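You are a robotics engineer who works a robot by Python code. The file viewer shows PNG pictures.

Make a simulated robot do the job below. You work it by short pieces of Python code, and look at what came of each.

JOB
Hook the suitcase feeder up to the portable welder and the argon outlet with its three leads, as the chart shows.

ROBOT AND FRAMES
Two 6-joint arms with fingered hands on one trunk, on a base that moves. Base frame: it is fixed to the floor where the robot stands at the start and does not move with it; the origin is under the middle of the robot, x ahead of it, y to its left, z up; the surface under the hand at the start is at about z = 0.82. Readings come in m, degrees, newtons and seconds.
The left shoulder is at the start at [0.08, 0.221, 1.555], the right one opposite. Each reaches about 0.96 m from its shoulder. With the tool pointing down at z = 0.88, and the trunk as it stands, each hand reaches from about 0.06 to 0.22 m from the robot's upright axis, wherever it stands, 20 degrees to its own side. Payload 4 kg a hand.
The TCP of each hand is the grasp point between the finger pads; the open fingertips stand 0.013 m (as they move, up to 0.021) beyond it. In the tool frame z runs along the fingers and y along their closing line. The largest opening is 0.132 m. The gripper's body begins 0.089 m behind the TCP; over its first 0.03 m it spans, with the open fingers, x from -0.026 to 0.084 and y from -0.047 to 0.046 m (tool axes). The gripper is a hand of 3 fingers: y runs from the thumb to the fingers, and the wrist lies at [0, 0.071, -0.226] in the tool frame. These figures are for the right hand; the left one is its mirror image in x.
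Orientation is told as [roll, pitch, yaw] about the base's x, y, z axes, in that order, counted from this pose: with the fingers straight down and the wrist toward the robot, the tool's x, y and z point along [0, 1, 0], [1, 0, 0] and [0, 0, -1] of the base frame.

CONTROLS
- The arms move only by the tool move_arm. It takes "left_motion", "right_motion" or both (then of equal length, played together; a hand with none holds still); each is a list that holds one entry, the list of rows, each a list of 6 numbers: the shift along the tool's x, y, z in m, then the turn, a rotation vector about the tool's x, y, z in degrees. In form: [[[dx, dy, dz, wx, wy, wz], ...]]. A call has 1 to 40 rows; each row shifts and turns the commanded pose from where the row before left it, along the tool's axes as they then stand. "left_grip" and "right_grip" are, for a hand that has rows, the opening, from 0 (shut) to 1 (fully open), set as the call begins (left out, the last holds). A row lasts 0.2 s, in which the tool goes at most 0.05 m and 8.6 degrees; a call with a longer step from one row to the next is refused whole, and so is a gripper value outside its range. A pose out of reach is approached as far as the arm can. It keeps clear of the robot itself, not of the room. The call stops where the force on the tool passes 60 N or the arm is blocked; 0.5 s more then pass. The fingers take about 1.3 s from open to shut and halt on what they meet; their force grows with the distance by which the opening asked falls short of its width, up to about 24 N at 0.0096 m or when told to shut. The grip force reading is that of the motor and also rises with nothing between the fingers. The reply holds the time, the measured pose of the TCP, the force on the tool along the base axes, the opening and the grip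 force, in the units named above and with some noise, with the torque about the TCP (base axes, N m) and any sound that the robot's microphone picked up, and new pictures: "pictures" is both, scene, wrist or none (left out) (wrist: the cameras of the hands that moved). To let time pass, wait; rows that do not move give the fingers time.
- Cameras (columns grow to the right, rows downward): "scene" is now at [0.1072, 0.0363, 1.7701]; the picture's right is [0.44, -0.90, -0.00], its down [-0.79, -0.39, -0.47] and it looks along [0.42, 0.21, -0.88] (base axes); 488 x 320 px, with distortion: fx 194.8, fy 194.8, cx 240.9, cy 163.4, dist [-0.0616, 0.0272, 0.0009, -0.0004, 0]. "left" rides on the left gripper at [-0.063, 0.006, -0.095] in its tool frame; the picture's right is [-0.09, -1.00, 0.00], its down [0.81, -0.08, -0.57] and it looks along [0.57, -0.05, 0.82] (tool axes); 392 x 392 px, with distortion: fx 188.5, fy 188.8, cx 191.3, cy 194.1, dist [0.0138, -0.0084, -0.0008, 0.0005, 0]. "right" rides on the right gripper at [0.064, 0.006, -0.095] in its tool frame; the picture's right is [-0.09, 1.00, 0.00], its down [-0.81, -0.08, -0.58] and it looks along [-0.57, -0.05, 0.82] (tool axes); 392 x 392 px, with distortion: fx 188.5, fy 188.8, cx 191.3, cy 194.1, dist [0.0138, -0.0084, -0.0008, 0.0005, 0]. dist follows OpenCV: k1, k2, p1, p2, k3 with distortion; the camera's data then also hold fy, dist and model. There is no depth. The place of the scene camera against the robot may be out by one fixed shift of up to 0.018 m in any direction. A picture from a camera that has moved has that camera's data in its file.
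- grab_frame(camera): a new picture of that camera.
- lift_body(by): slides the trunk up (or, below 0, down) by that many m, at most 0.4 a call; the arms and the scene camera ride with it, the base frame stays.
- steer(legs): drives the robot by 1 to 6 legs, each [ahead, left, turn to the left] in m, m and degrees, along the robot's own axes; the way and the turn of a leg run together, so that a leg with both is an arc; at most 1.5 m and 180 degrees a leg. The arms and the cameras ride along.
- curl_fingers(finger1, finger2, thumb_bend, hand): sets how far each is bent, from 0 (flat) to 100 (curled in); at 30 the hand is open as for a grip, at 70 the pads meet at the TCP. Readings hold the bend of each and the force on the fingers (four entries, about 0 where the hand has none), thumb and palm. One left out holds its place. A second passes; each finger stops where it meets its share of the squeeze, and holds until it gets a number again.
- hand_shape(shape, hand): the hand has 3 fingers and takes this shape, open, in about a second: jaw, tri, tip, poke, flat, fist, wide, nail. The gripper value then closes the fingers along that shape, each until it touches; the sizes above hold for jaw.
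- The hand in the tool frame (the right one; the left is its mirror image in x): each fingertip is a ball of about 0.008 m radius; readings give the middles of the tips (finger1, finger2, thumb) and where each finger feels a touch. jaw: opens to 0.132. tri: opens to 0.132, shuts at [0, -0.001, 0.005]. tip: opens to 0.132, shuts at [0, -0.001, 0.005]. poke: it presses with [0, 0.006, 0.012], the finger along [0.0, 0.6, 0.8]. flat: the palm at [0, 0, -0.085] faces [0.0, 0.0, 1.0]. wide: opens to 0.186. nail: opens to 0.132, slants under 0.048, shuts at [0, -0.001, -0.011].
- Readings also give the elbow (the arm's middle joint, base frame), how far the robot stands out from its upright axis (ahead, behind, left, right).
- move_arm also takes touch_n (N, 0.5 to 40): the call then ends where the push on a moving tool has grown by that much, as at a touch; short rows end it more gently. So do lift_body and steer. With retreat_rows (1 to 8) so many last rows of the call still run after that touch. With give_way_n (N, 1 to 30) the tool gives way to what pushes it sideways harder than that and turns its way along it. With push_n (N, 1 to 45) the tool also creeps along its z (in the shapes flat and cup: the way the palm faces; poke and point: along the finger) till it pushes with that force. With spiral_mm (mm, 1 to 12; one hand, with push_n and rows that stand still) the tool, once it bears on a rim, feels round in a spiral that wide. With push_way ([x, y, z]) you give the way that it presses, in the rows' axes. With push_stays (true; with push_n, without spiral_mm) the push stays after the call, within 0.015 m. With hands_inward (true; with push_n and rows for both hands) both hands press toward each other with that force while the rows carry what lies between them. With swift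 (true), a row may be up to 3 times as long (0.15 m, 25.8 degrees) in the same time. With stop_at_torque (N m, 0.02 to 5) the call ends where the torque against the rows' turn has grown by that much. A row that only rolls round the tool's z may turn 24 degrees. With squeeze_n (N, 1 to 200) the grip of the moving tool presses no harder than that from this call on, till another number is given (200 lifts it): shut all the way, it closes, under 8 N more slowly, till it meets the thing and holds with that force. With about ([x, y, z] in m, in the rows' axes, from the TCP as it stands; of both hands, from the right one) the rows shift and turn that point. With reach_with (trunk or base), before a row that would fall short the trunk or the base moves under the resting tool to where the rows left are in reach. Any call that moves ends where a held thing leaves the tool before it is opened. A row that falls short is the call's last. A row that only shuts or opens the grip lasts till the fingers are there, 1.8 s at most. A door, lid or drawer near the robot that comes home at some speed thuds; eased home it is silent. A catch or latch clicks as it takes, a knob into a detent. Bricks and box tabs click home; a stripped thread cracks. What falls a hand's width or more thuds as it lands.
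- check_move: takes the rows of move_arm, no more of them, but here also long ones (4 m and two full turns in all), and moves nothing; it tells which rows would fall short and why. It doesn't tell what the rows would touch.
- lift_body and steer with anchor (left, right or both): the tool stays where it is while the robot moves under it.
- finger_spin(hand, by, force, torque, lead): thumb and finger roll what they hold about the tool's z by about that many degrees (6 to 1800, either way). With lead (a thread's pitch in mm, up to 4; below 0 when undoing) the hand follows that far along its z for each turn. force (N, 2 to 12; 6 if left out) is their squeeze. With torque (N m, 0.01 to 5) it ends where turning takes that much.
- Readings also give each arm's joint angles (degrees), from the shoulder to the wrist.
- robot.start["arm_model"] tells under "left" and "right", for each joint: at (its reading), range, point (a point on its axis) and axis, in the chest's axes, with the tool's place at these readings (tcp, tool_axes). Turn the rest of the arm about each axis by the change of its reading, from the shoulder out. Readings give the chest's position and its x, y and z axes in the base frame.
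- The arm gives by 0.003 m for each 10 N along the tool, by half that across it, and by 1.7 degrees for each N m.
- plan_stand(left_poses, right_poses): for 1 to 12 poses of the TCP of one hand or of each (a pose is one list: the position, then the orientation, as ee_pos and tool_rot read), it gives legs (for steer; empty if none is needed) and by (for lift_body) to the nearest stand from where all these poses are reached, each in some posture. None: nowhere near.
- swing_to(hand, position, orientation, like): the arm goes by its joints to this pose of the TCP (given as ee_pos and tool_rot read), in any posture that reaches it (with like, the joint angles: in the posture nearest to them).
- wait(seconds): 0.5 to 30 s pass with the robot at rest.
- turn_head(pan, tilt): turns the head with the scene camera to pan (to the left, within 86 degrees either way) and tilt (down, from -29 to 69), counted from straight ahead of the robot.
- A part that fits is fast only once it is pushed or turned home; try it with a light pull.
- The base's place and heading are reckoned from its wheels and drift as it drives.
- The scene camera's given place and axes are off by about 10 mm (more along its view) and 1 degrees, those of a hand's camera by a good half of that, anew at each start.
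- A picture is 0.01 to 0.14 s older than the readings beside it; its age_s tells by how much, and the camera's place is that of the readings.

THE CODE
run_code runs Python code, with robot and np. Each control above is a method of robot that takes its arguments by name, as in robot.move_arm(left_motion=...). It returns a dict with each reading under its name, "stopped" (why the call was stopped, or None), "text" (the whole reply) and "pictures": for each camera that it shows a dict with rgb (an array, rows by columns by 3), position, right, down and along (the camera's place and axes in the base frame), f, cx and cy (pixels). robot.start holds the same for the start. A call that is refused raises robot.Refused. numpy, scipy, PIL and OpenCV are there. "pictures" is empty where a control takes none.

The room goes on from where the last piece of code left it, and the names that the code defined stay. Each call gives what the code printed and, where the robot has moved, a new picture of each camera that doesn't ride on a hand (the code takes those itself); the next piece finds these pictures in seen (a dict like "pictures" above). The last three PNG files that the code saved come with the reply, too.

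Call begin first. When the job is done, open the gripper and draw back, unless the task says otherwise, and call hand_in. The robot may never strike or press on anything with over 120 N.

Request:
begin()

```text
The code runs in /workdir/runs/start0.
time: 0.0
left_ee_pos: [0.4436, 0.5933, 0.943]
left_tool_rot: [-0.1, 0.1, 0.0]
left_contact_force: [0.2, -0.5, -0.1]
left_ft_torque: [0.02, 0.0, 0.02]
left_opening: 0.132
left_grasp_force: 0.0
left_shape: jaw
left_bend: [30.0, 30.0, 30.0]
left_finger forces: [0.0, 0.0, 0.0, 0.0, 0.1, 0.0]
left_fingertips: [[-0.0121, 0.0742, 0.005], [0.0121, 0.0735, 0.0044], [0.0001, -0.0751, 0.0041]]
left_joint angles: [40.9, 33.1, 0.0, 47.7, -26.7, -110.9, -43.8]
left_elbow: [0.261, 0.3752, 1.2618]
right_ee_pos: [0.5676, -0.3988, 0.943]
right_tool_rot: [-0.1, 0.1, 0.1]
right_contact_force: [0.1, -0.1, 0.1]
right_ft_torque: [0.02, 0.0, 0.03]
right_opening: 0.1321
right_grasp_force: 0.1
right_shape: jaw
right_bend: [30.0, 30.0, 30.0]
right_finger forces: [0.1, 0.0, 0.0, 0.0, 0.0, 0.0]
right_fingertips: [[0.0119, 0.0744, 0.0054], [-0.0125, 0.0734, 0.0048], [-0.0001, -0.0753, 0.0036]]
right_joint angles: [17.7, 37.4, 0.0, 40.3, -12.5, -115.7, -19.3]
right_elbow: [0.3268, -0.2996, 1.2795]
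trunk travel left (down, up): [-0.808, 0.032]
robot x, y, heading: [-0.0003, 0.002, -0.0]
stands out: [0.703, 0.29, 0.648, 0.448]
chest position: [0.0059, 0.0005, 1.5552]
chest axes: [[1.0, 0.0, -0.003], [0.0, 1.0, -0.0005], [0.003, 0.0005, 1.0]]
head pan, tilt: [26.2, 61.9]
at 0 s; pictures: scene
```

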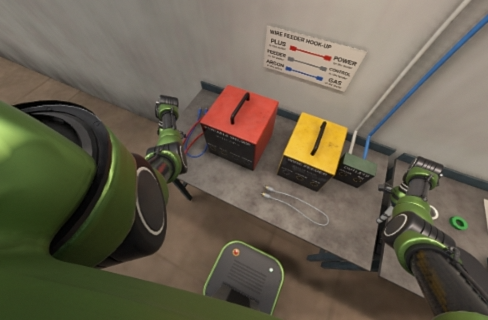

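```python
import cv2, json, time
from PIL import Image
print({k:(v if k not in('pictures',) else None) for k,v in robot.start.items() if k not in ('text',)})
def save(pic,name,s=3,crop=None):
    im=pic['rgb'] if isinstance(pic,dict) else pic
    if crop: im=im[crop[1]:crop[3],crop[0]:crop[2]]
    im=cv2.resize(np.ascontiguousarray(im),None,fx=s,fy=s,interpolation=cv2.INTER_CUBIC)
    Image.fromarray(im).save(name)
r=robot.grab_frame(camera='scene'); print({k:v for k,v in r['pictures']['scene'].items() if k!='rgb'})
save(r['pictures']['scene'],'a.png',3)
r=robot.grab_frame(camera='left'); save(r['pictures']['left'],'b.png',2)
r=robot.grab_frame(camera='right'); save(r['pictures']['right'],'c.png',2)
```

```text
{'stopped': None, 'time': 0.0, 'left_ee_pos': [0.4436, 0.5933, 0.943], 'left_tool_rot': [-0.1, 0.1, 0.0], 'left_contact_force': [0.2, -0.5, -0.1], 'left_ft_torque': [0.02, 0.0, 0.02], 'left_opening': 0.132, 'left_grasp_force': 0.0, 'left_shape': 'jaw', 'left_bend': [30.0, 30.0, 30.0], 'left_finger forces': [0.0, 0.0, 0.0, 0.0, 0.1, 0.0], 'left_fingertips': [[-0.0121, 0.0742, 0.005], [0.0121, 0.0735, 0.0044], [0.0001, -0.0751, 0.0041]], 'left_joint angles': [40.9, 33.1, 0.0, 47.7, -26.7, -110.9, -43.8], 'left_elbow': [0.261, 0.3752, 1.2618], 'right_ee_pos': [0.5676, -0.3988, 0.943], 'right_tool_rot': [-0.1, 0.1, 0.1], 'right_contact_force': [0.1, -0.1, 0.1], 'right_ft_torque': [0.02, 0.0, 0.03], 'right_opening': 0.1321, 'right_grasp_force': 0.1, 'right_shape': 'jaw', 'right_bend': [30.0, 30.0, 30.0], 'right_finger forces': [0.1, 0.0, 0.0, 0.0, 0.0, 0.0], 'right_fingertips': [[0.0119, 0.0744, 0.0054], [-0.0125, 0.0734, 0.0048], [-0.0001, -0.0753, 0.0036]], 'right_joint angles': [17.7, 37.4, 0.0, 40.3, -12.5, -115.7, -19.3], 'right_elbow': [0.3268, -0.2996, 1.2795],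 'trunk travel left (down, up)': [-0.808, 0.032], 'robot x, y, heading': [-0.0003, 0.002, -0.0], 'stands out': [0.703, 0.29, 0.648, 0.448], 'chest position': [0.0059, 0.0005, 1.5552], 'chest axes': [[1.0, 0.0, -0.003], [0.0, 1.0, -0.0005], [0.003, 0.0005, 1.0]], 'head pan, tilt': [26.2, 61.9], 'pictures': None, 'arm_model': {'left': {'at': [40.88, 33.14, 0.0, 47.73, -26.69, -110.91, -43.76], 'range': [[-107.0, 107.0], [-66.0, 124.0], [0.0, 0.0], [2.0, 147.0], [-164.0, 164.0], [-115.0, 115.0], [-172.0, 172.0]], 'point': [[0.075, 0.22, 0.1041], [0.0753, 0.22, 0.0005], [0.1221, 0.2603, -0.0936], [0.2552, 0.3751, -0.2922], [0.3325, 0.4419, -0.3467], [0.5062, 0.5922, -0.3831], [0.4615, 0.5923, -0.4369]], 'axis': [[-0.003, -0.0005, 1.0], [0.6545, -0.756, 0.0016], [0.0, 0.0, 0.0], [0.6545, -0.756, 0.0016], [-0.7469, -0.6463, 0.1562], [0.5322, -0.7219, -0.4422], [0.6389, -0.0002, 0.7693]], 'slides': [False, False, False, False, False, False, False], 'tcp': [0.4367, 0.5923, -0.609], 'tool_axes': [[-0.0002, 1.0, 0.0005], [1.0, 0.0002, 0.0051], [0.0051, 0.0005, -1.0]]}, 'right': {'at': [17.75, 37.38, 0.0, 40.31, -12.53, -115.68, -19.29], 'range': [[-107.0, 107.0], [-66.0, 124.0], [0.0, 0.0], [2.0, 147.0], [-164.0, 164.0], [-115.0, 115.0], [-172.0, 172.0]], 'point': [[0.075, -0.2217, 0.1039], [0.0753, -0.2217, 0.0003], [0.1406, -0.2424, -0.089], [0.3217, -0.3001, -0.274], [0.416, -0.3302, -0.3341], [0.6326, -0.3994, -0.3831], [0.5878, -0.3994, -0.4369]], 'axis': [[0.003, 0.0005, -1.0], [-0.3048, -0.9524, -0.0014], [0.0, 0.0, 0.0], [-0.3048, -0.9524, -0.0014], [0.9312, -0.2977, -0.2105], [-0.2542, -0.9439, 0.2107], [-0.6391, 0.0004, -0.7691]], 'slides': [False, False, False, False, False, False, False], 'tcp': [0.563, -0.3993, -0.609], 'tool_axes': [[0.0001, 1.0, 0.0005], [1.0, -0.0001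, 0.0048], [0.0048, 0.0005, -1.0]]}}}
{'position': array([0.1072, 0.0363, 1.7701]), 'right': array([ 0.4416, -0.8972, -0.0009]), 'down': array([-0.7929, -0.3898, -0.4684]), 'along': array([ 0.4199,  0.2075, -0.8835]), 'f': 194.8, 'cx': 240.9, 'cy': 163.4, 'fy': 194.8, 'dist': array([-0.0616,  0.0272,  0.0009, -0.0004,  0.    ]), 'model': 'radial', 'age_s': 0.112}
at 0 s; pictures: a.png, b.png, c.png
```

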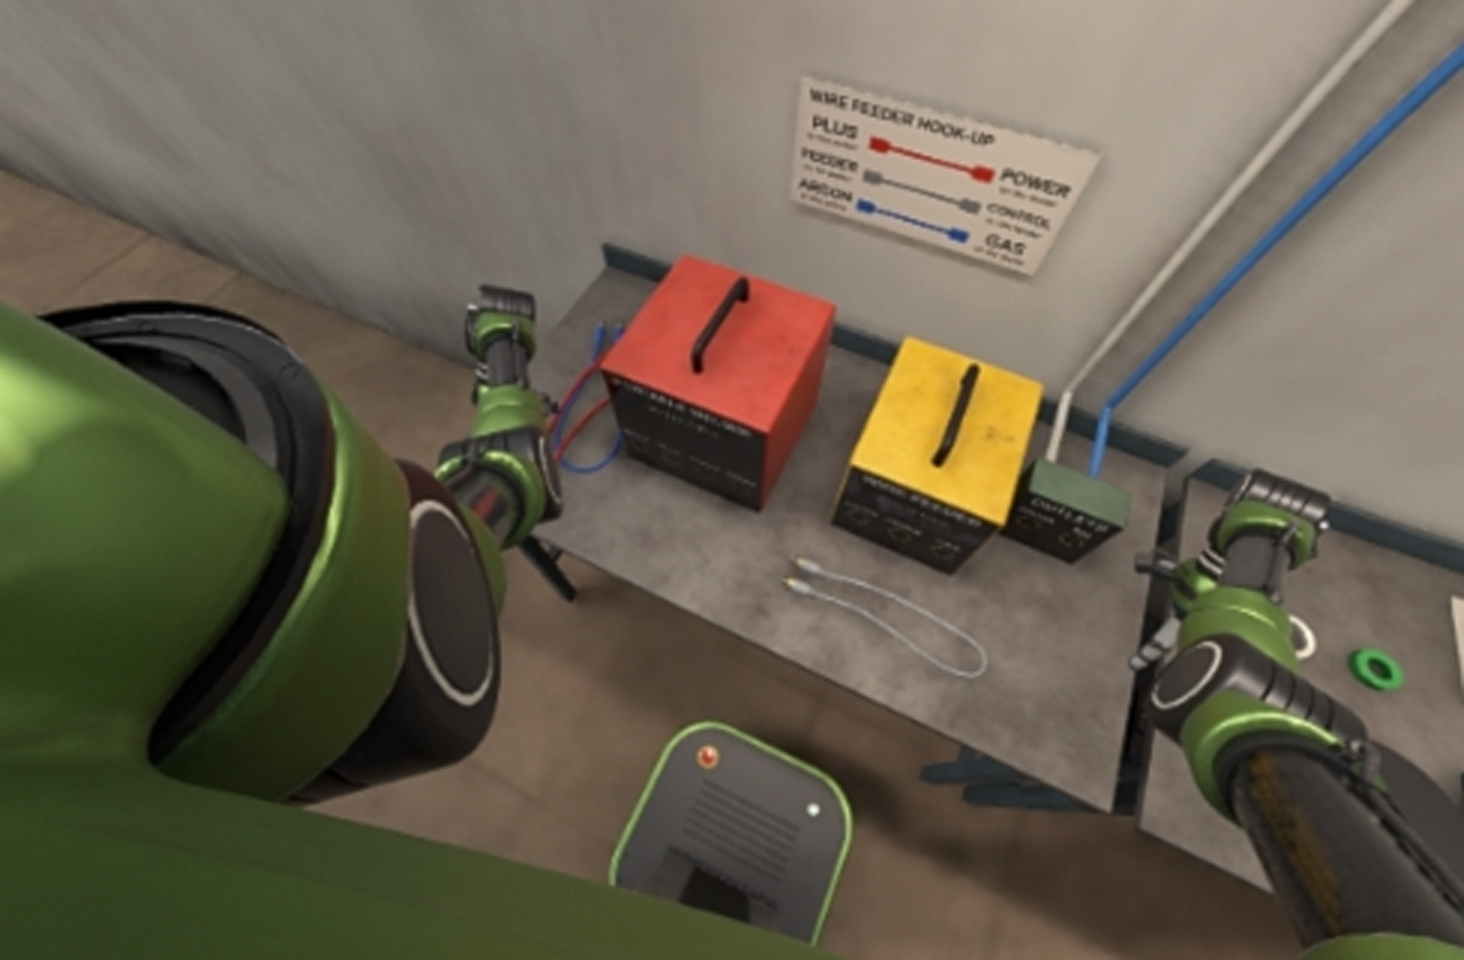

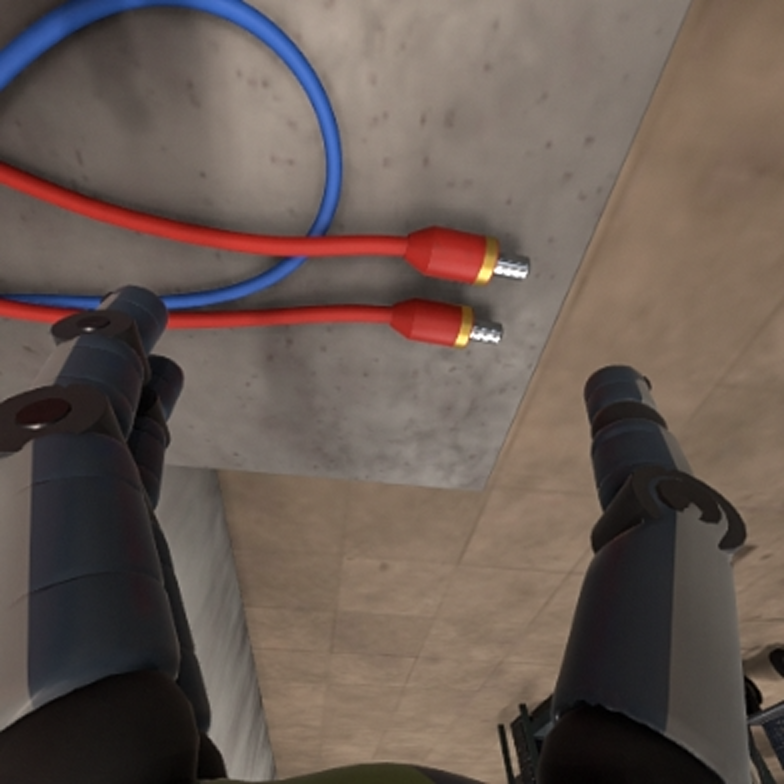

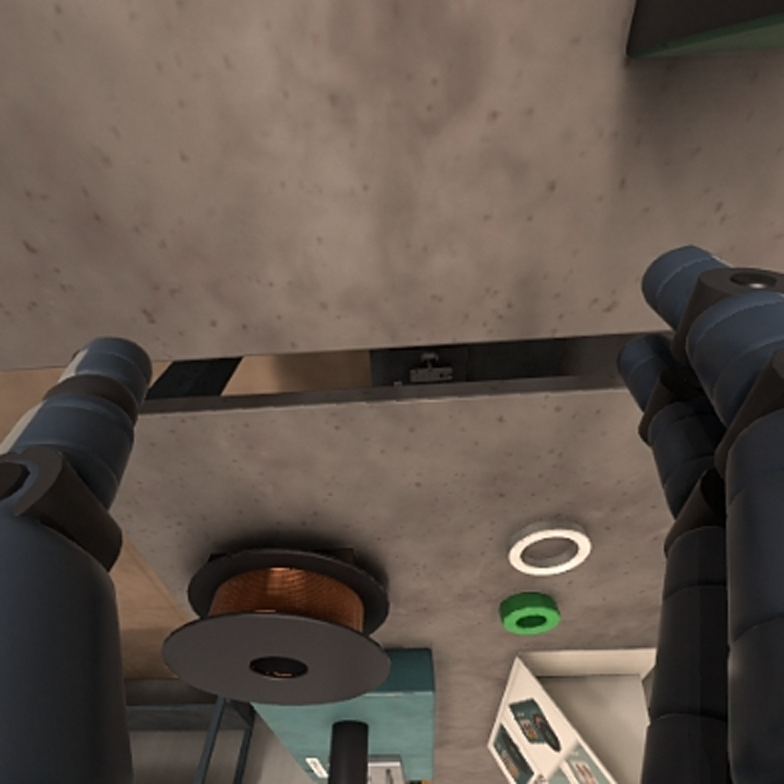

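```python
from scipy.spatial.transform import Rotation as Rot
R0=np.array([[0,1,0],[1,0,0],[0,0,-1]],float).T  # columns = tool axes
def rpy2R(rpy): return Rot.from_euler('xyz',rpy,degrees=True).as_matrix()@R0
def R2rpy(R): return Rot.from_matrix(R@R0.T).as_euler('xyz',degrees=True)
def Kof(p): return np.array([[p['f'],0,p['cx']],[0,p.get('fy',p['f']),p['cy']],[0,0,1.]])
def camR(p): return np.array([p['right'],p['down'],p['along']]).T
def ray(p,u,v):
    x=cv2.undistortPointsIter(np.array([[[u,v]]],float),Kof(p),np.array(p['dist'],float),None,None,(3,100,1e-9))[0,0]
    d=camR(p)@np.array([x[0],x[1],1.]); return np.array(p['position']),d/np.linalg.norm(d)
def onz(p,u,v,z):
    o,d=ray(p,u,v); return o+d*(z-o[2])/d[2]
def onplane(p,u,v,p0,n):
    o,d=ray(p,u,v); return o+d*((np.array(p0)-o)@n)/(d@n)
def proj(p,X):
    X=np.atleast_2d(np.array(X,float)); Xc=(X-np.array(p['position']))@camR(p)
    uv,_=cv2.projectPoints(Xc,np.zeros(3),np.zeros(3),Kof(p),np.array(p['dist'],float)); return uv[:,0]
def tri(obs):
    A=np.zeros((3,3));b=np.zeros(3)
    rs=[ray(*o) for o in obs]
    for o,d in rs:
        M=np.eye(3)-np.outer(d,d);A+=M;b+=M@o
    X=np.linalg.solve(A,b)
    return X,[round(float(np.linalg.norm(np.cross(X-o,d))),4) for o,d in rs]
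np.set_printoptions(precision=4,suppress=True)
S0=robot.grab_frame(camera='scene')['pictures']['scene']
L0=robot.grab_frame(camera='left')['pictures']['left']
def sp(u,v,z=0.82,s=3): return onz(S0,(u+.5)/s-.5,(v+.5)/s-.5,z)
for n,(u,v) in dict(w_br=(762,510),w_bl=(626,452),f_bl=(834,524),f_br=(953,573),o_br=(1073,561),o_bl=(1002,532),g1=(808,566),g2=(797,586),gl=(985,665),tab_r=(1113,810),tab_l=(540,545),tab_bl=(606,265),tab_br=(1170,466),b1=(599,335),b2=(618,335),bl=(590,470)).items(): print(n,sp(u,v))
for n,(u,v) in dict(r1=(455,254),r1t=(528,268),r2=(432,322),r2t=(502,333),corner=(482,490),edge=(690,2),blue=(340,170)).items(): print(n,onz(L0,u/2,v/2,0.83))
save(S0,'a.png',6,(190,70,400,240))
save(S0,'b.png',8,(255,15,375,100))
print(robot.start['text'] if 'text' in robot.start else '')
```

```text
w_br [0.5548 0.1802 0.82  ]
w_bl [0.5525 0.4646 0.82  ]
f_bl [0.5863 0.0528 0.82  ]
f_br [ 0.5902 -0.167   0.82  ]
o_br [ 0.7059 -0.3547  0.82  ]
o_bl [ 0.7052 -0.226   0.82  ]
g1 [0.4919 0.0643 0.82  ]
g2 [0.4502 0.0673 0.82  ]
gl [ 0.4604 -0.2582  0.82  ]
tab_r [ 0.3372 -0.4844  0.82  ]
tab_l [0.3194 0.503  0.82  ]
tab_bl [0.9769 0.7734 0.82  ]
tab_br [ 0.9909 -0.4926  0.82  ]
b1 [0.783  0.6704 0.82  ]
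b2 [0.8009 0.6331 0.82  ]
bl [0.4883 0.5053 0.82  ]
r1 [0.4038 0.5824 0.83  ]
r1t [0.3625 0.5862 0.83  ]
r2 [0.4094 0.6227 0.83  ]
r2t [0.3658 0.626  0.83  ]
corner [0.3428 0.7686 0.83  ]
edge [0.3318 0.479  0.83  ]
blue [0.4664 0.5491 0.83  ]
time: 0.0
left_ee_pos: [0.4436, 0.5933, 0.943]
left_tool_rot: [-0.1, 0.1, 0.0]
left_contact_force: [0.2, -0.5, -0.1]
left_ft_torque: [0.02, 0.0, 0.02]
left_opening: 0.132
left_grasp_force: 0.0
left_shape: jaw
left_bend: [30.0, 30.0, 30.0]
left_finger forces: [0.0, 0.0, 0.0, 0.0, 0.1, 0.0]
left_fingertips: [[-0.0121, 0.0742, 0.005], [0.0121, 0.0735, 0.0044], [0.0001, -0.0751, 0.0041]]
left_joint angles: [40.9, 33.1, 0.0, 47.7, -26.7, -110.9, -43.8]
left_elbow: [0.261, 0.3752, 1.2618]
right_ee_pos: [0.5676, -0.3988, 0.943]
right_tool_rot: [-0.1, 0.1, 0.1]
right_contact_force: [0.1, -0.1, 0.1]
right_ft_torque: [0.02, 0.0, 0.03]
right_opening: 0.1321
right_grasp_force: 0.1
right_shape: jaw
right_bend: [30.0, 30.0, 30.0]
right_finger forces: [0.1, 0.0, 0.0, 0.0, 0.0, 0.0]
right_fingertips: [[0.0119, 0.0744, 0.0054], [-0.0125, 0.0734, 0.0048], [-0.0001, -0.0753, 0.0036]]
right_joint angles: [17.7, 37.4, 0.0, 40.3, -12.5, -115.7, -19.3]
right_elbow: [0.3268, -0.2996, 1.2795]
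trunk travel left (down, up): [-0.808, 0.032]
robot x, y, heading: [-0.0003, 0.002, -0.0]
stands out: [0.703, 0.29, 0.648, 0.448]
chest position: [0.0059, 0.0005, 1.5552]
chest axes: [[1.0, 0.0, -0.003], [0.0, 1.0, -0.0005], [0.003, 0.0005, 1.0]]
head pan, tilt: [26.2, 61.9]
at 0 s; pictures: a.png, b.png
```

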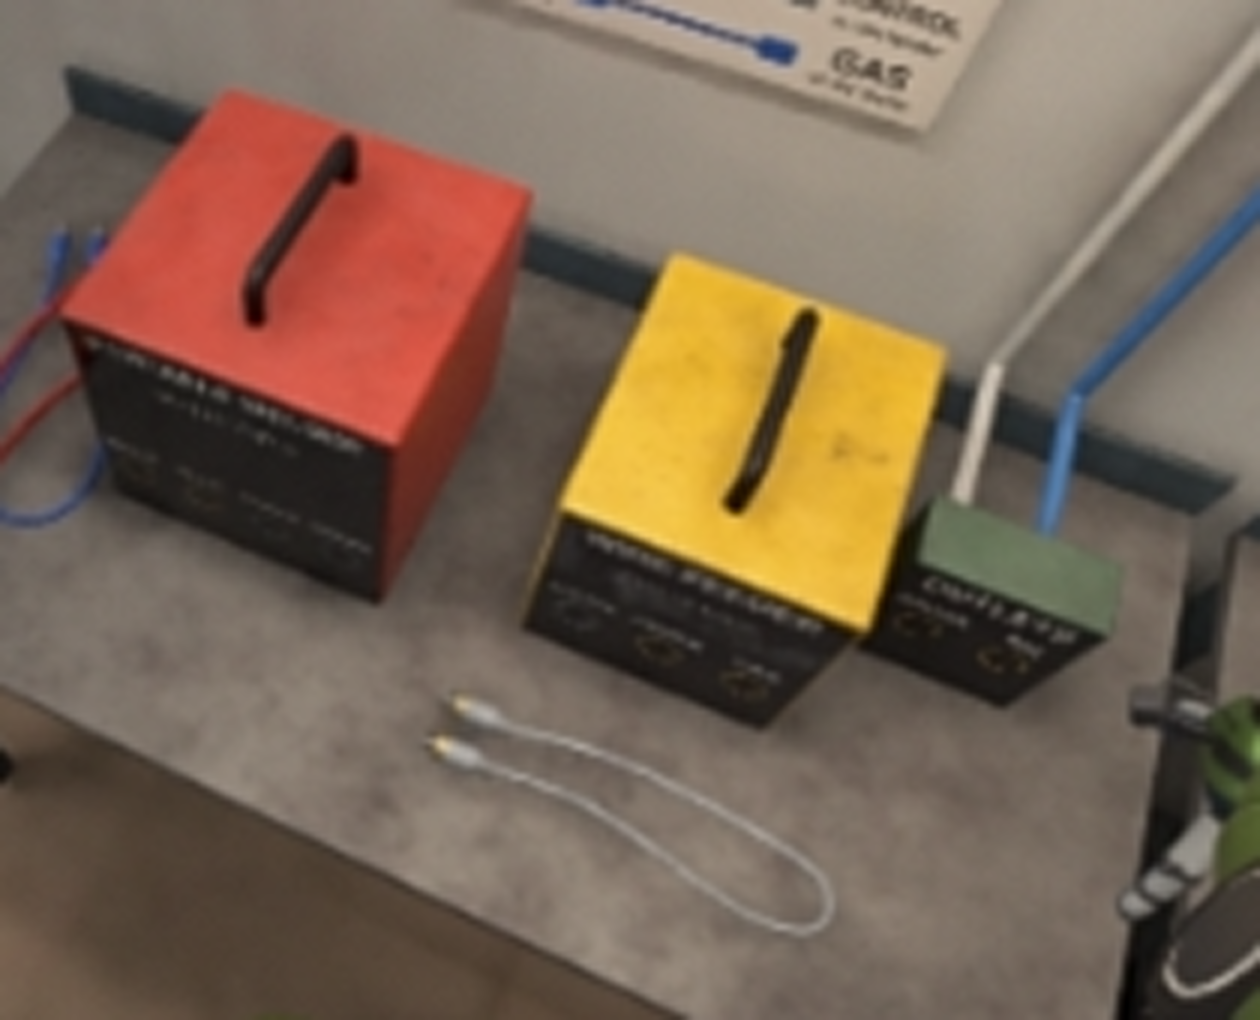

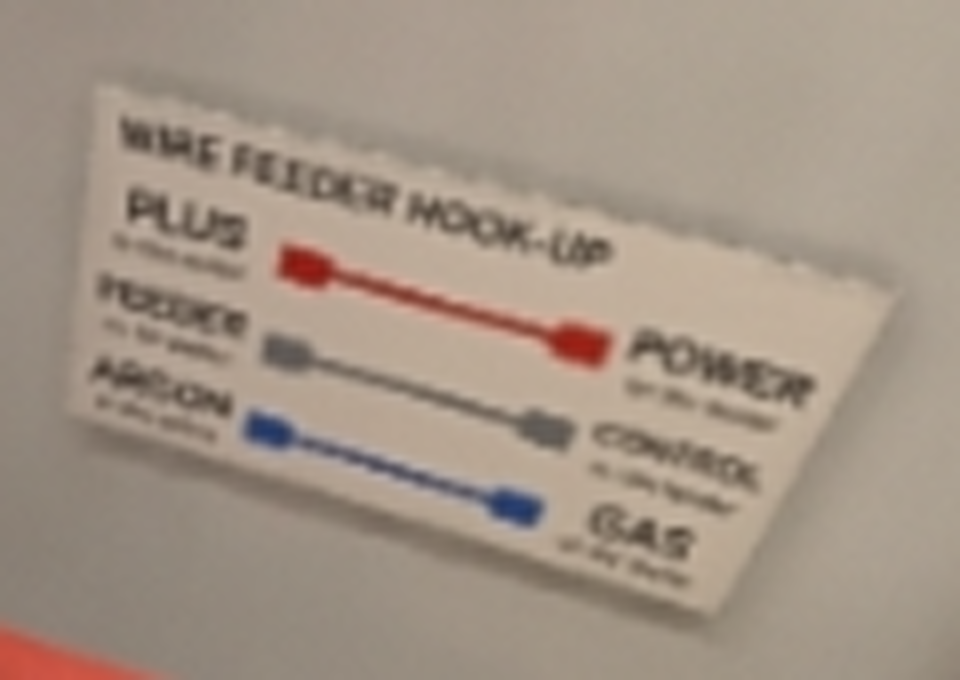

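```python
from scipy.optimize import least_squares
AM=robot.start['arm_model']
ST={'r':robot.start}
def upd(r):
    if 'left_ee_pos' in r: ST['r']=r
    return r
def chest(r=None):
    r=r or ST['r']; return np.array(r['chest position']),np.array(r['chest axes']).T
def fk(h,q,ch=None,pts=False):
    m=AM[h]; R=np.eye(3); t=np.zeros(3); P=[]
    for i in range(7):
        p=np.array(m['point'][i]); a=np.array(m['axis'][i]); P.append(R@p+t)
        if np.linalg.norm(a)<0.5: continue
        Ri=Rot.from_rotvec(a/np.linalg.norm(a)*np.radians(q[i]-m['at'][i])).as_matrix()
        t=t+R@(p-Ri@p); R=R@Ri
    pos=R@np.array(m['tcp'])+t; Rt=R@np.array(m['tool_axes']).T
    c,Rc=ch or chest()
    if pts: return c+Rc@pos,Rc@Rt,[c+Rc@p for p in P]
    return c+Rc@pos,Rc@Rt
IDX=[0,1,3,4,5,6]
def ik(h,pos,R,q0=None,ch=None):
    q0=np.array(q0 if q0 is not None else ST['r'][h+'_joint angles'],float)
    rg=np.array(AM[h]['range'])[IDX]
    def f(x):
        q=np.zeros(7);q[IDX]=x;p,Rr=fk(h,q,ch)
        return np.r_[p-pos,0.2*Rot.from_matrix(Rr@R.T).as_rotvec()]
    s=least_squares(f,np.clip(q0[IDX],rg[:,0]+.1,rg[:,1]-.1),bounds=(rg[:,0],rg[:,1]),x_scale=50,max_nfev=60)
    q=np.zeros(7);q[IDX]=s.x
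    return q,float(np.linalg.norm(s.fun))
def pose(h,r=None):
    r=r or ST['r']; return np.array(r[h+'_ee_pos']),rpy2R(r[h+'_tool_rot'])
def Rg(h,head,tilt,roll=0):
    # head: direction (deg, base) in which the hand camera looks / the plug points; tilt: fingers leaning that way
    a=np.radians(head);t=np.radians(tilt)
    d=np.array([np.cos(a),np.sin(a),0]);up=np.array([0,0,1.])
    z=d*np.sin(t)-up*np.cos(t); f=d*np.cos(t)+up*np.sin(t)
    x=-f if h=='right' else f
    R=np.array([x,np.cross(z,x),z]).T
    return Rot.from_rotvec(d*np.radians(roll)).as_matrix()@R
for h in('left','right'):
    p,R=fk(h,robot.start[h+'_joint angles']);print(p,R2rpy(R))
for h,pos,head,tilt in [('right',(0.56,-0.057,0.88),0,30),('right',(0.56,0.02,0.88),0,30),('right',(0.68,-0.26,0.88),0,30),('right',(0.53,0.29,0.88),0,30),('left',(0.53,0.36,0.88),0,30),('left',(0.53,0.29,0.88),0,30),('left',(0.56,-0.057,0.88),0,30),('left',(0.56,-0.13,0.88),0,30),
    ('right',(0.49,0.05,0.835),90,30),('left',(0.49,0.05,0.835),90,30),('left',(0.40,0.58,0.835),180,30),('left',(0.40,0.58,0.835),180,0),('left',(0.78,0.67,0.835),0,30),('right',(0.45,-0.1,0.93),0,30)]:
    best=[]
    for q0 in [None,[0,30,0,60,60,-60,-60],[0,30,0,60,-60,-60,60],[0,30,0,60,-60,60,60],[0,30,0,60,60,60,-60]]:
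        q,e=ik(h,np.array(pos),Rg(h,head,tilt),q0)
        if e<0.002 and not any(np.abs(q-b).max()<3 for b in best): best.append(q)
    print(h,pos,head,tilt,R2rpy(Rg(h,head,tilt)).round(),[b.round() for b in best])
```

```text
[0.4402 0.5922 0.9441] [-0.0587 -0.0682 -0.0051]
[ 0.5673 -0.3986  0.9449] [ 0.0364 -0.1027  0.0413]
right (0.56, -0.057, 0.88) 0 30 [-30.   0.  90.] [array([-33.,  12.,   0.,  64., -49., -82., -36.])]
right (0.56, 0.02, 0.88) 0 30 [-30.   0.  90.] [array([-40.,  21.,   0.,  51., -48., -85., -28.])]
right (0.68, -0.26, 0.88) 0 30 [-30.   0.  90.] [array([ -4.,  22.,   0.,  49., -52., -58., -51.])]
right (0.53, 0.29, 0.88) 0 30 [-30.   0.  90.] []
left (0.53, 0.36, 0.88) 0 30 [ 30.   0. -90.] [array([ 12.,  -4.,   0.,  82., -45., -51., -70.])]
left (0.53, 0.29, 0.88) 0 30 [ 30.   0. -90.] [array([ -0.,  -5.,   0.,  83., -48., -60., -61.])]
left (0.56, -0.057, 0.88) 0 30 [ 30.   0. -90.] [array([-44.,  26.,   0.,  42., -47., -85., -24.])]
left (0.56, -0.13, 0.88) 0 30 [ 30.   0. -90.] []
right (0.49, 0.05, 0.835) 90 30 [-30.   0. 180.] [array([ -25.,    4.,    0.,   66.,   12.,  -22., -153.])]
left (0.49, 0.05, 0.835) 90 30 [30.  0. -0.] []
left (0.4, 0.58, 0.835) 180 30 [30.  0. 90.] []
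left (0.4, 0.58, 0.835) 180 0 [ 0.  0. 90.] []
left (0.78, 0.67, 0.835) 0 30 [ 30.   0. -90.] []
right (0.45, -0.1, 0.93) 0 30 [-30.   0.  90.] [array([-37.,  -9.,   0.,  96., -48., -93., -42.])]
at 0 s; pictures: none, as the robot has not moved
```

```python
def rows_between(p0,R0_,p1,R1,step=0.03,astep=6,n=None):
    rv=Rot.from_matrix(R0_.T@R1).as_rotvec()
    if n is None: n=max(1,int(np.ceil(max(np.linalg.norm(p1-p0)/step,np.degrees(np.linalg.norm(rv))/astep))))
    rows=[];R=R0_.copy();dR=Rot.from_rotvec(rv/n).as_matrix()
    for i in range(n):
        rows.append([float(v) for v in np.r_[R.T@(p1-p0)/n,np.degrees(rv/n)]]);R=R@dR
    return rows
def brief(r,h):
    print(h,'t',r['time'],'pos',r[h+'_ee_pos'],'rot',r[h+'_tool_rot'],'F',r[h+'_contact_force'],'T',r[h+'_ft_torque'],'op',r[h+'_opening'],'gf',r[h+'_grasp_force'],'q',r[h+'_joint angles'],'STOP' if r['stopped'] else '',r['stopped'] or '')
    known=('time','left_','right_','trunk travel','robot x','stands out','chest ','head pan')
    for l in r['text'].split('\n'):
        if l.strip() and not l.startswith(known): print('   >>',l)
def pathcheck(h,wps,ch=None,verbose=True,start=None):
    p,R=pose(h) if start is None else start[:2]; q=np.array(ST['r'][h+'_joint angles']) if start is None else start[2]; worst=0;rg=np.array(AM[h]['range']);mm=999
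    for p1,R1 in wps:
        p1=np.array(p1,float);R1=R if R1 is None else R1
        rv=Rot.from_matrix(R.T@R1).as_rotvec();n=max(1,int(np.ceil(max(np.linalg.norm(p1-p)/0.05,np.degrees(np.linalg.norm(rv))/10))))
        for i in range(1,n+1):
            q,e=ik(h,p+(p1-p)*i/n,R@Rot.from_rotvec(rv*i/n).as_matrix(),q,ch);worst=max(worst,e)
            mm=min(mm,np.minimum(q-rg[:,0],rg[:,1]-q)[IDX].min())
        p,R=p1,R1
        if verbose: print('  wp',p1,q.round(),'err %.4f margin %.1f'%(worst,mm))
    return worst
def go(h,wps,step=0.03,astep=6,check=True,quiet=False,hold=0,**kw):
    if isinstance(wps,tuple): wps=[wps]
    if check:
        w=pathcheck(h,wps,verbose=False)
        if w>0.003:
            pathcheck(h,wps); raise RuntimeError('path not reachable')
    p,R=pose(h);rows=[]
    for p1,R1 in wps:
        p1=np.array(p1,float);R1=R if R1 is None else R1
        rows+=rows_between(p,R,p1,R1,step,astep);p,R=p1,R1
    rows+=[[0.]*6]*hold
    if 'grip' in kw: kw[h+'_grip']=kw.pop('grip')
    while rows:
        r=upd(robot.move_arm(**{h+'_motion':[rows[:40]]},**kw));rows=rows[40:]
        if r['stopped']: break
    if not quiet or r['stopped']: brief(r,h)
    return r
def shot(c,name=None,s=2,crop=None):
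    p=robot.grab_frame(camera=c)['pictures'][c]
    if name: save(p,name,s,crop)
    return p
r=go('right',[((0.52,-0.38,0.98),None),((0.52,-0.30,0.96),Rg('right',0,30))])
RA=shot('right','a.png',3)
```

```text
wp [ 0.52 -0.38  0.98] [  17.   50.    0.   15.  -12. -115.  -18.] err 0.0539 margin 0.0
  wp [ 0.52 -0.3   0.96] [  1.  -8.   0. 101. -43. -68. -73.] err 0.0539 margin 0.0
Traceback (most recent call last):
  File "code4", line 46, in <module>
    r=go('right',[((0.52,-0.38,0.98),None),((0.52,-0.30,0.96),Rg('right',0,30))])
  File "code4", line 30, in go
    pathcheck(h,wps); raise RuntimeError('path not reachable')
                      ^^^^^^^^^^^^^^^^^^^^^^^^^^^^^^^^^^^^^^^^
RuntimeError: path not reachable
at 0 s; pictures: none, as the robot has not moved
```

```python
r=go('right',[((0.52,-0.30,0.95),Rg('right',0,30))])
RA=shot('right','a.png',3)
```

```text
wp [ 0.52 -0.3   0.95] [  1.  -8.   0.  99. -43. -67. -71.] err 0.0031 margin 0.0
Traceback (most recent call last):
  File "code5", line 2, in <module>
    r=go('right',[((0.52,-0.30,0.95),Rg('right',0,30))])
  File "code4", line 30, in go
    pathcheck(h,wps); raise RuntimeError('path not reachable')
                      ^^^^^^^^^^^^^^^^^^^^^^^^^^^^^^^^^^^^^^^^
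RuntimeError: path not reachable
at 0 s; pictures: none, as the robot has not moved
```

```python
r=go('right',[((0.55,-0.39,0.95),rpy2R([0,-20,10])),((0.52,-0.30,0.95),Rg('right',0,30))])
RA=shot('right','a.png',3)
```

```text
wp [ 0.55 -0.39  0.95] [  20.   17.    0.   76.  -11. -110.  -33.] err 0.0033 margin 0.0
  wp [ 0.52 -0.3   0.95] [  1.  -8.   0.  99. -43. -67. -71.] err 0.0033 margin 0.0
Traceback (most recent call last):
  File "code6", line 2, in <module>
    r=go('right',[((0.55,-0.39,0.95),rpy2R([0,-20,10])),((0.52,-0.30,0.95),Rg('right',0,30))])
  File "code4", line 30, in go
    pathcheck(h,wps); raise RuntimeError('path not reachable')
                      ^^^^^^^^^^^^^^^^^^^^^^^^^^^^^^^^^^^^^^^^
RuntimeError: path not reachable
at 0 s; pictures: none, as the robot has not moved
```

```python
r=go('right',[((0.55,-0.39,0.95),rpy2R([0,-20,10])),((0.52,-0.30,0.95),Rg('right',0,30))],check=False)
RA=shot('right','a.png',3)
```

```text
right t 1.3 pos [0.5676, -0.3991, 0.9426] rot [-0.1, -1.0, 0.6] F [0.3, 0.1, 0.5] T [0.01, 0.0, 0.0] op 0.1321 gf 0.1 q [17.8, 36.1, 0.0, 42.7, -12.7, -115.7, -20.0]  
   >> right hand out of reach, approached as far as the arm can: row 1 (row 1: joint 5 at its end (1 is at the shoulder); short by 0.006 m and 5.0 degrees)
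   >> right joints allow a turn about the tool's z of: [0.0, -150.0]
at 1 s; pictures: scene, a.png
```

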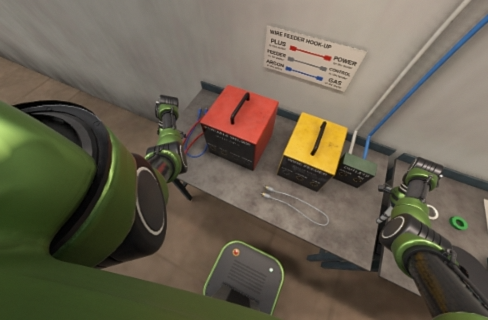

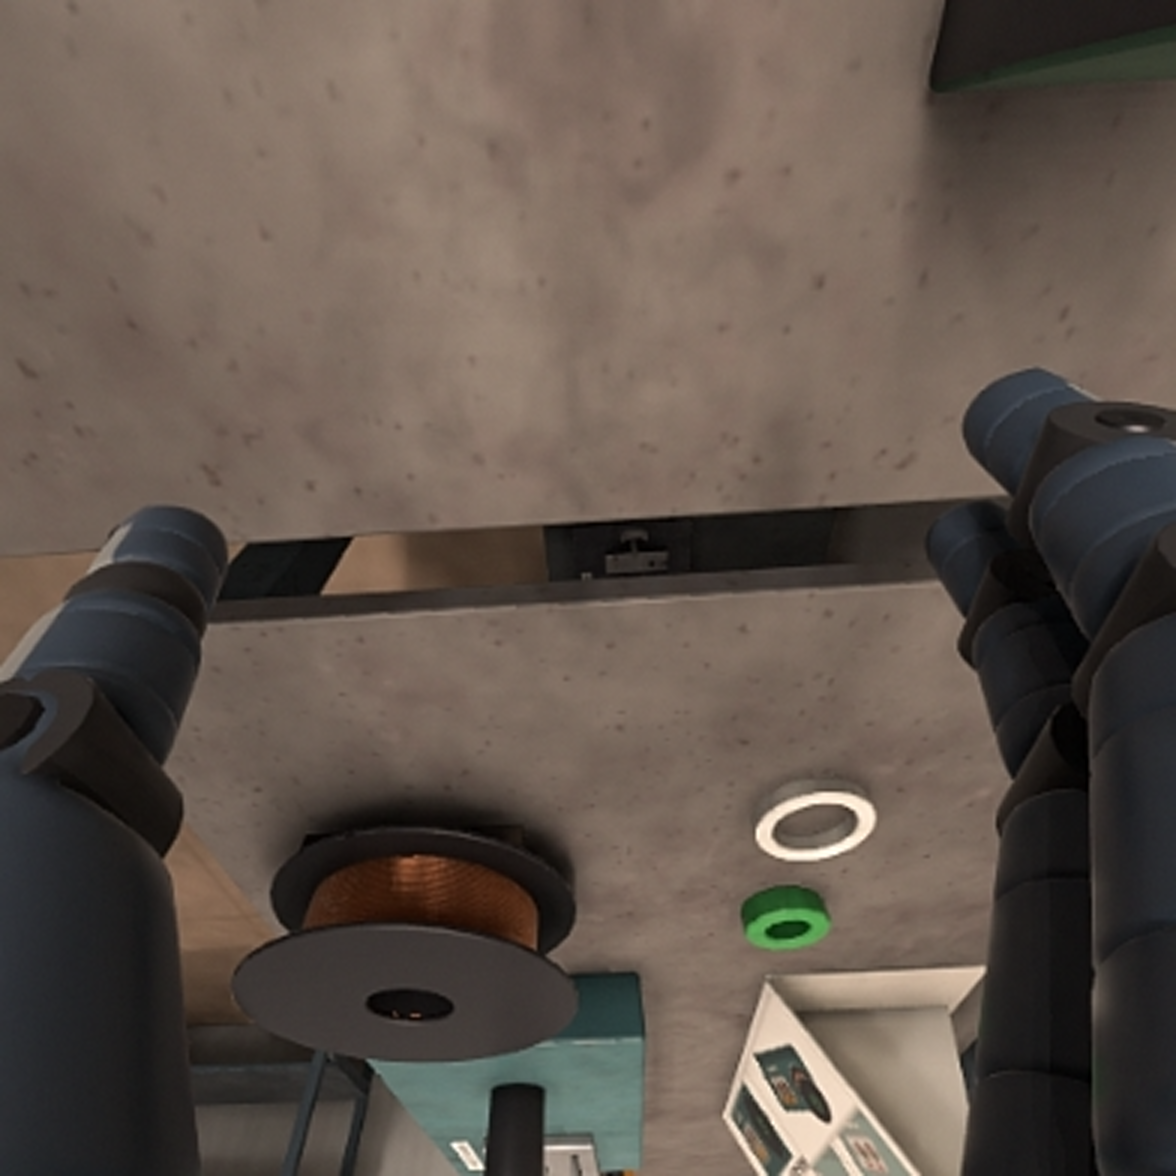

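```python
def jpath(h,q1,n=None,q0=None):
    q0=np.array(ST['r'][h+'_joint angles'] if q0 is None else q0,float);q1=np.array(q1,float)
    n=n or max(2,int(np.ceil(np.abs(q1-q0).max()/5)))
    return [fk(h,q0+(q1-q0)*i/n) for i in range(1,n+1)]
q1,e=ik('right',np.array([0.52,-0.30,0.95]),Rg('right',0,30));print(q1,e)
W=jpath('right',q1)
for p,R in W: print(p,R2rpy(R).round())
```

```text
[  1.4514  -8.2461   0.      99.004  -43.4211 -67.0254 -71.3451] 9.736416842068315e-14
[ 0.5706 -0.3919  0.9305] [-1. -5.  7.]
[ 0.5731 -0.3843  0.9196] [-3. -8. 14.]
[ 0.5741 -0.3763  0.9115] [ -6. -11.  21.]
[ 0.5737 -0.3679  0.906 ] [ -8. -13.  28.]
[ 0.5717 -0.3592  0.9032] [-12. -14.  36.]
[ 0.5682 -0.3503  0.9028] [-15. -14.  44.]
[ 0.5633 -0.3414  0.9049] [-18. -14.  52.]
[ 0.557  -0.3325  0.9094] [-21. -13.  60.]
[ 0.5493 -0.3239  0.9162] [-24. -10.  68.]
[ 0.5405 -0.3155  0.9253] [-27.  -8.  76.]
[ 0.5307 -0.3075  0.9365] [-29.  -4.  83.]
[ 0.52 -0.3   0.95] [-30.  -0.  90.]
at 1 s; pictures: none, as the robot has not moved
```

```python
r=go('right',W,check=False,astep=8.4)
RA=shot('right','a.png',3)
```

```text
right t 4.4 pos [0.519, -0.2995, 0.9505] rot [-29.7, -0.2, 89.8] F [0.1, 0.0, 0.1] T [0.02, 0.02, -0.01] op 0.1321 gf 0.0 q [1.5, -8.4, 0.0, 99.5, -43.0, -67.6, -71.7]  
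   >> right joints allow a turn about the tool's z of: [270.0, -60.0]
at 4 s; pictures: scene, a.png
```

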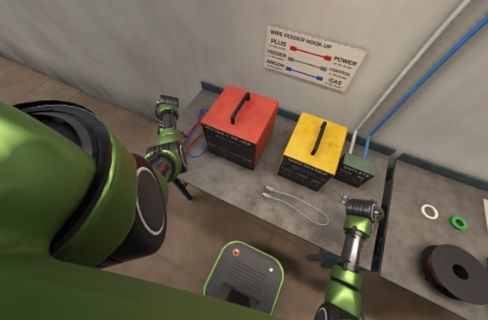

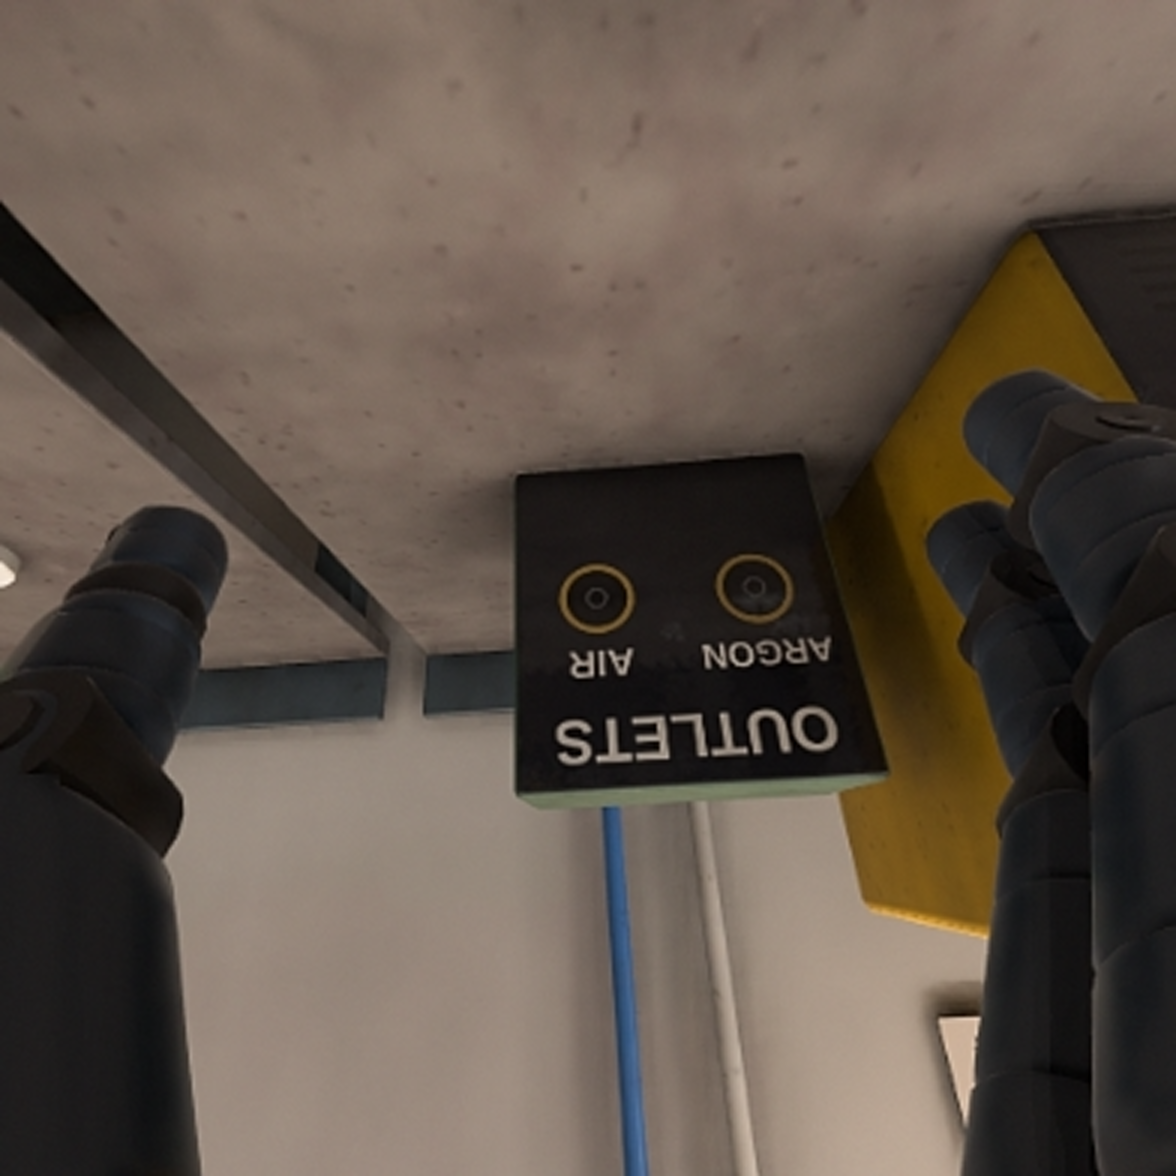

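```python
VR=[RA]
def saveR(pic,name,s=3,crop=None):
    im=pic['rgb']
    if crop: im=im[crop[1]:crop[3],crop[0]:crop[2]]
    save(im[::-1,::-1],name,s)
r=go('right',((0.62,-0.30,0.91),Rg('right',5,30)));VR.append(shot('right'));saveR(VR[-1],'a.png')
r=go('right',[((0.49,-0.28,0.92),Rg('right',0,30)),((0.49,-0.13,0.92),Rg('right',5,30))]);VR.append(shot('right'));saveR(VR[-1],'b.png')
r=go('right',[((0.50,-0.02,0.92),Rg('right',5,30))]);VR.append(shot('right'));saveR(VR[-1],'c.png')
```

```text
right t 5.7 pos [0.6209, -0.3007, 0.9103] rot [-30.1, -0.2, 95.0] F [-0.8, 0.0, 0.8] T [0.01, -0.02, 0.01] op 0.1321 gf 0.1 q [2.9, 7.2, 0.0, 75.6, -44.1, -56.5, -70.2]  
   >> right joints allow a turn about the tool's z of: [280.0, -50.0]
right t 9.3 pos [0.4892, -0.13, 0.9214] rot [-30.1, 0.5, 95.0] F [-0.1, 0.2, -0.6] T [0.02, 0.02, -0.03] op 0.1321 gf 0.2 q [-27.8, -7.7, 0.0, 93.5, -49.0, -81.2, -50.4]  
   >> right joints allow a turn about the tool's z of: [240.0, -90.0]
right t 10.7 pos [0.5004, -0.0184, 0.9195] rot [-30.0, -0.2, 94.8] F [0.4, 0.5, -0.6] T [0.0, 0.0, -0.02] op 0.1321 gf 0.1 q [-41.2, 3.2, 0.0, 81.9, -48.1, -90.6, -40.7]  
   >> right joints allow a turn about the tool's z of: [220.0, -110.0]
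at 11 s; pictures: scene, a.png, b.png, c.png
```

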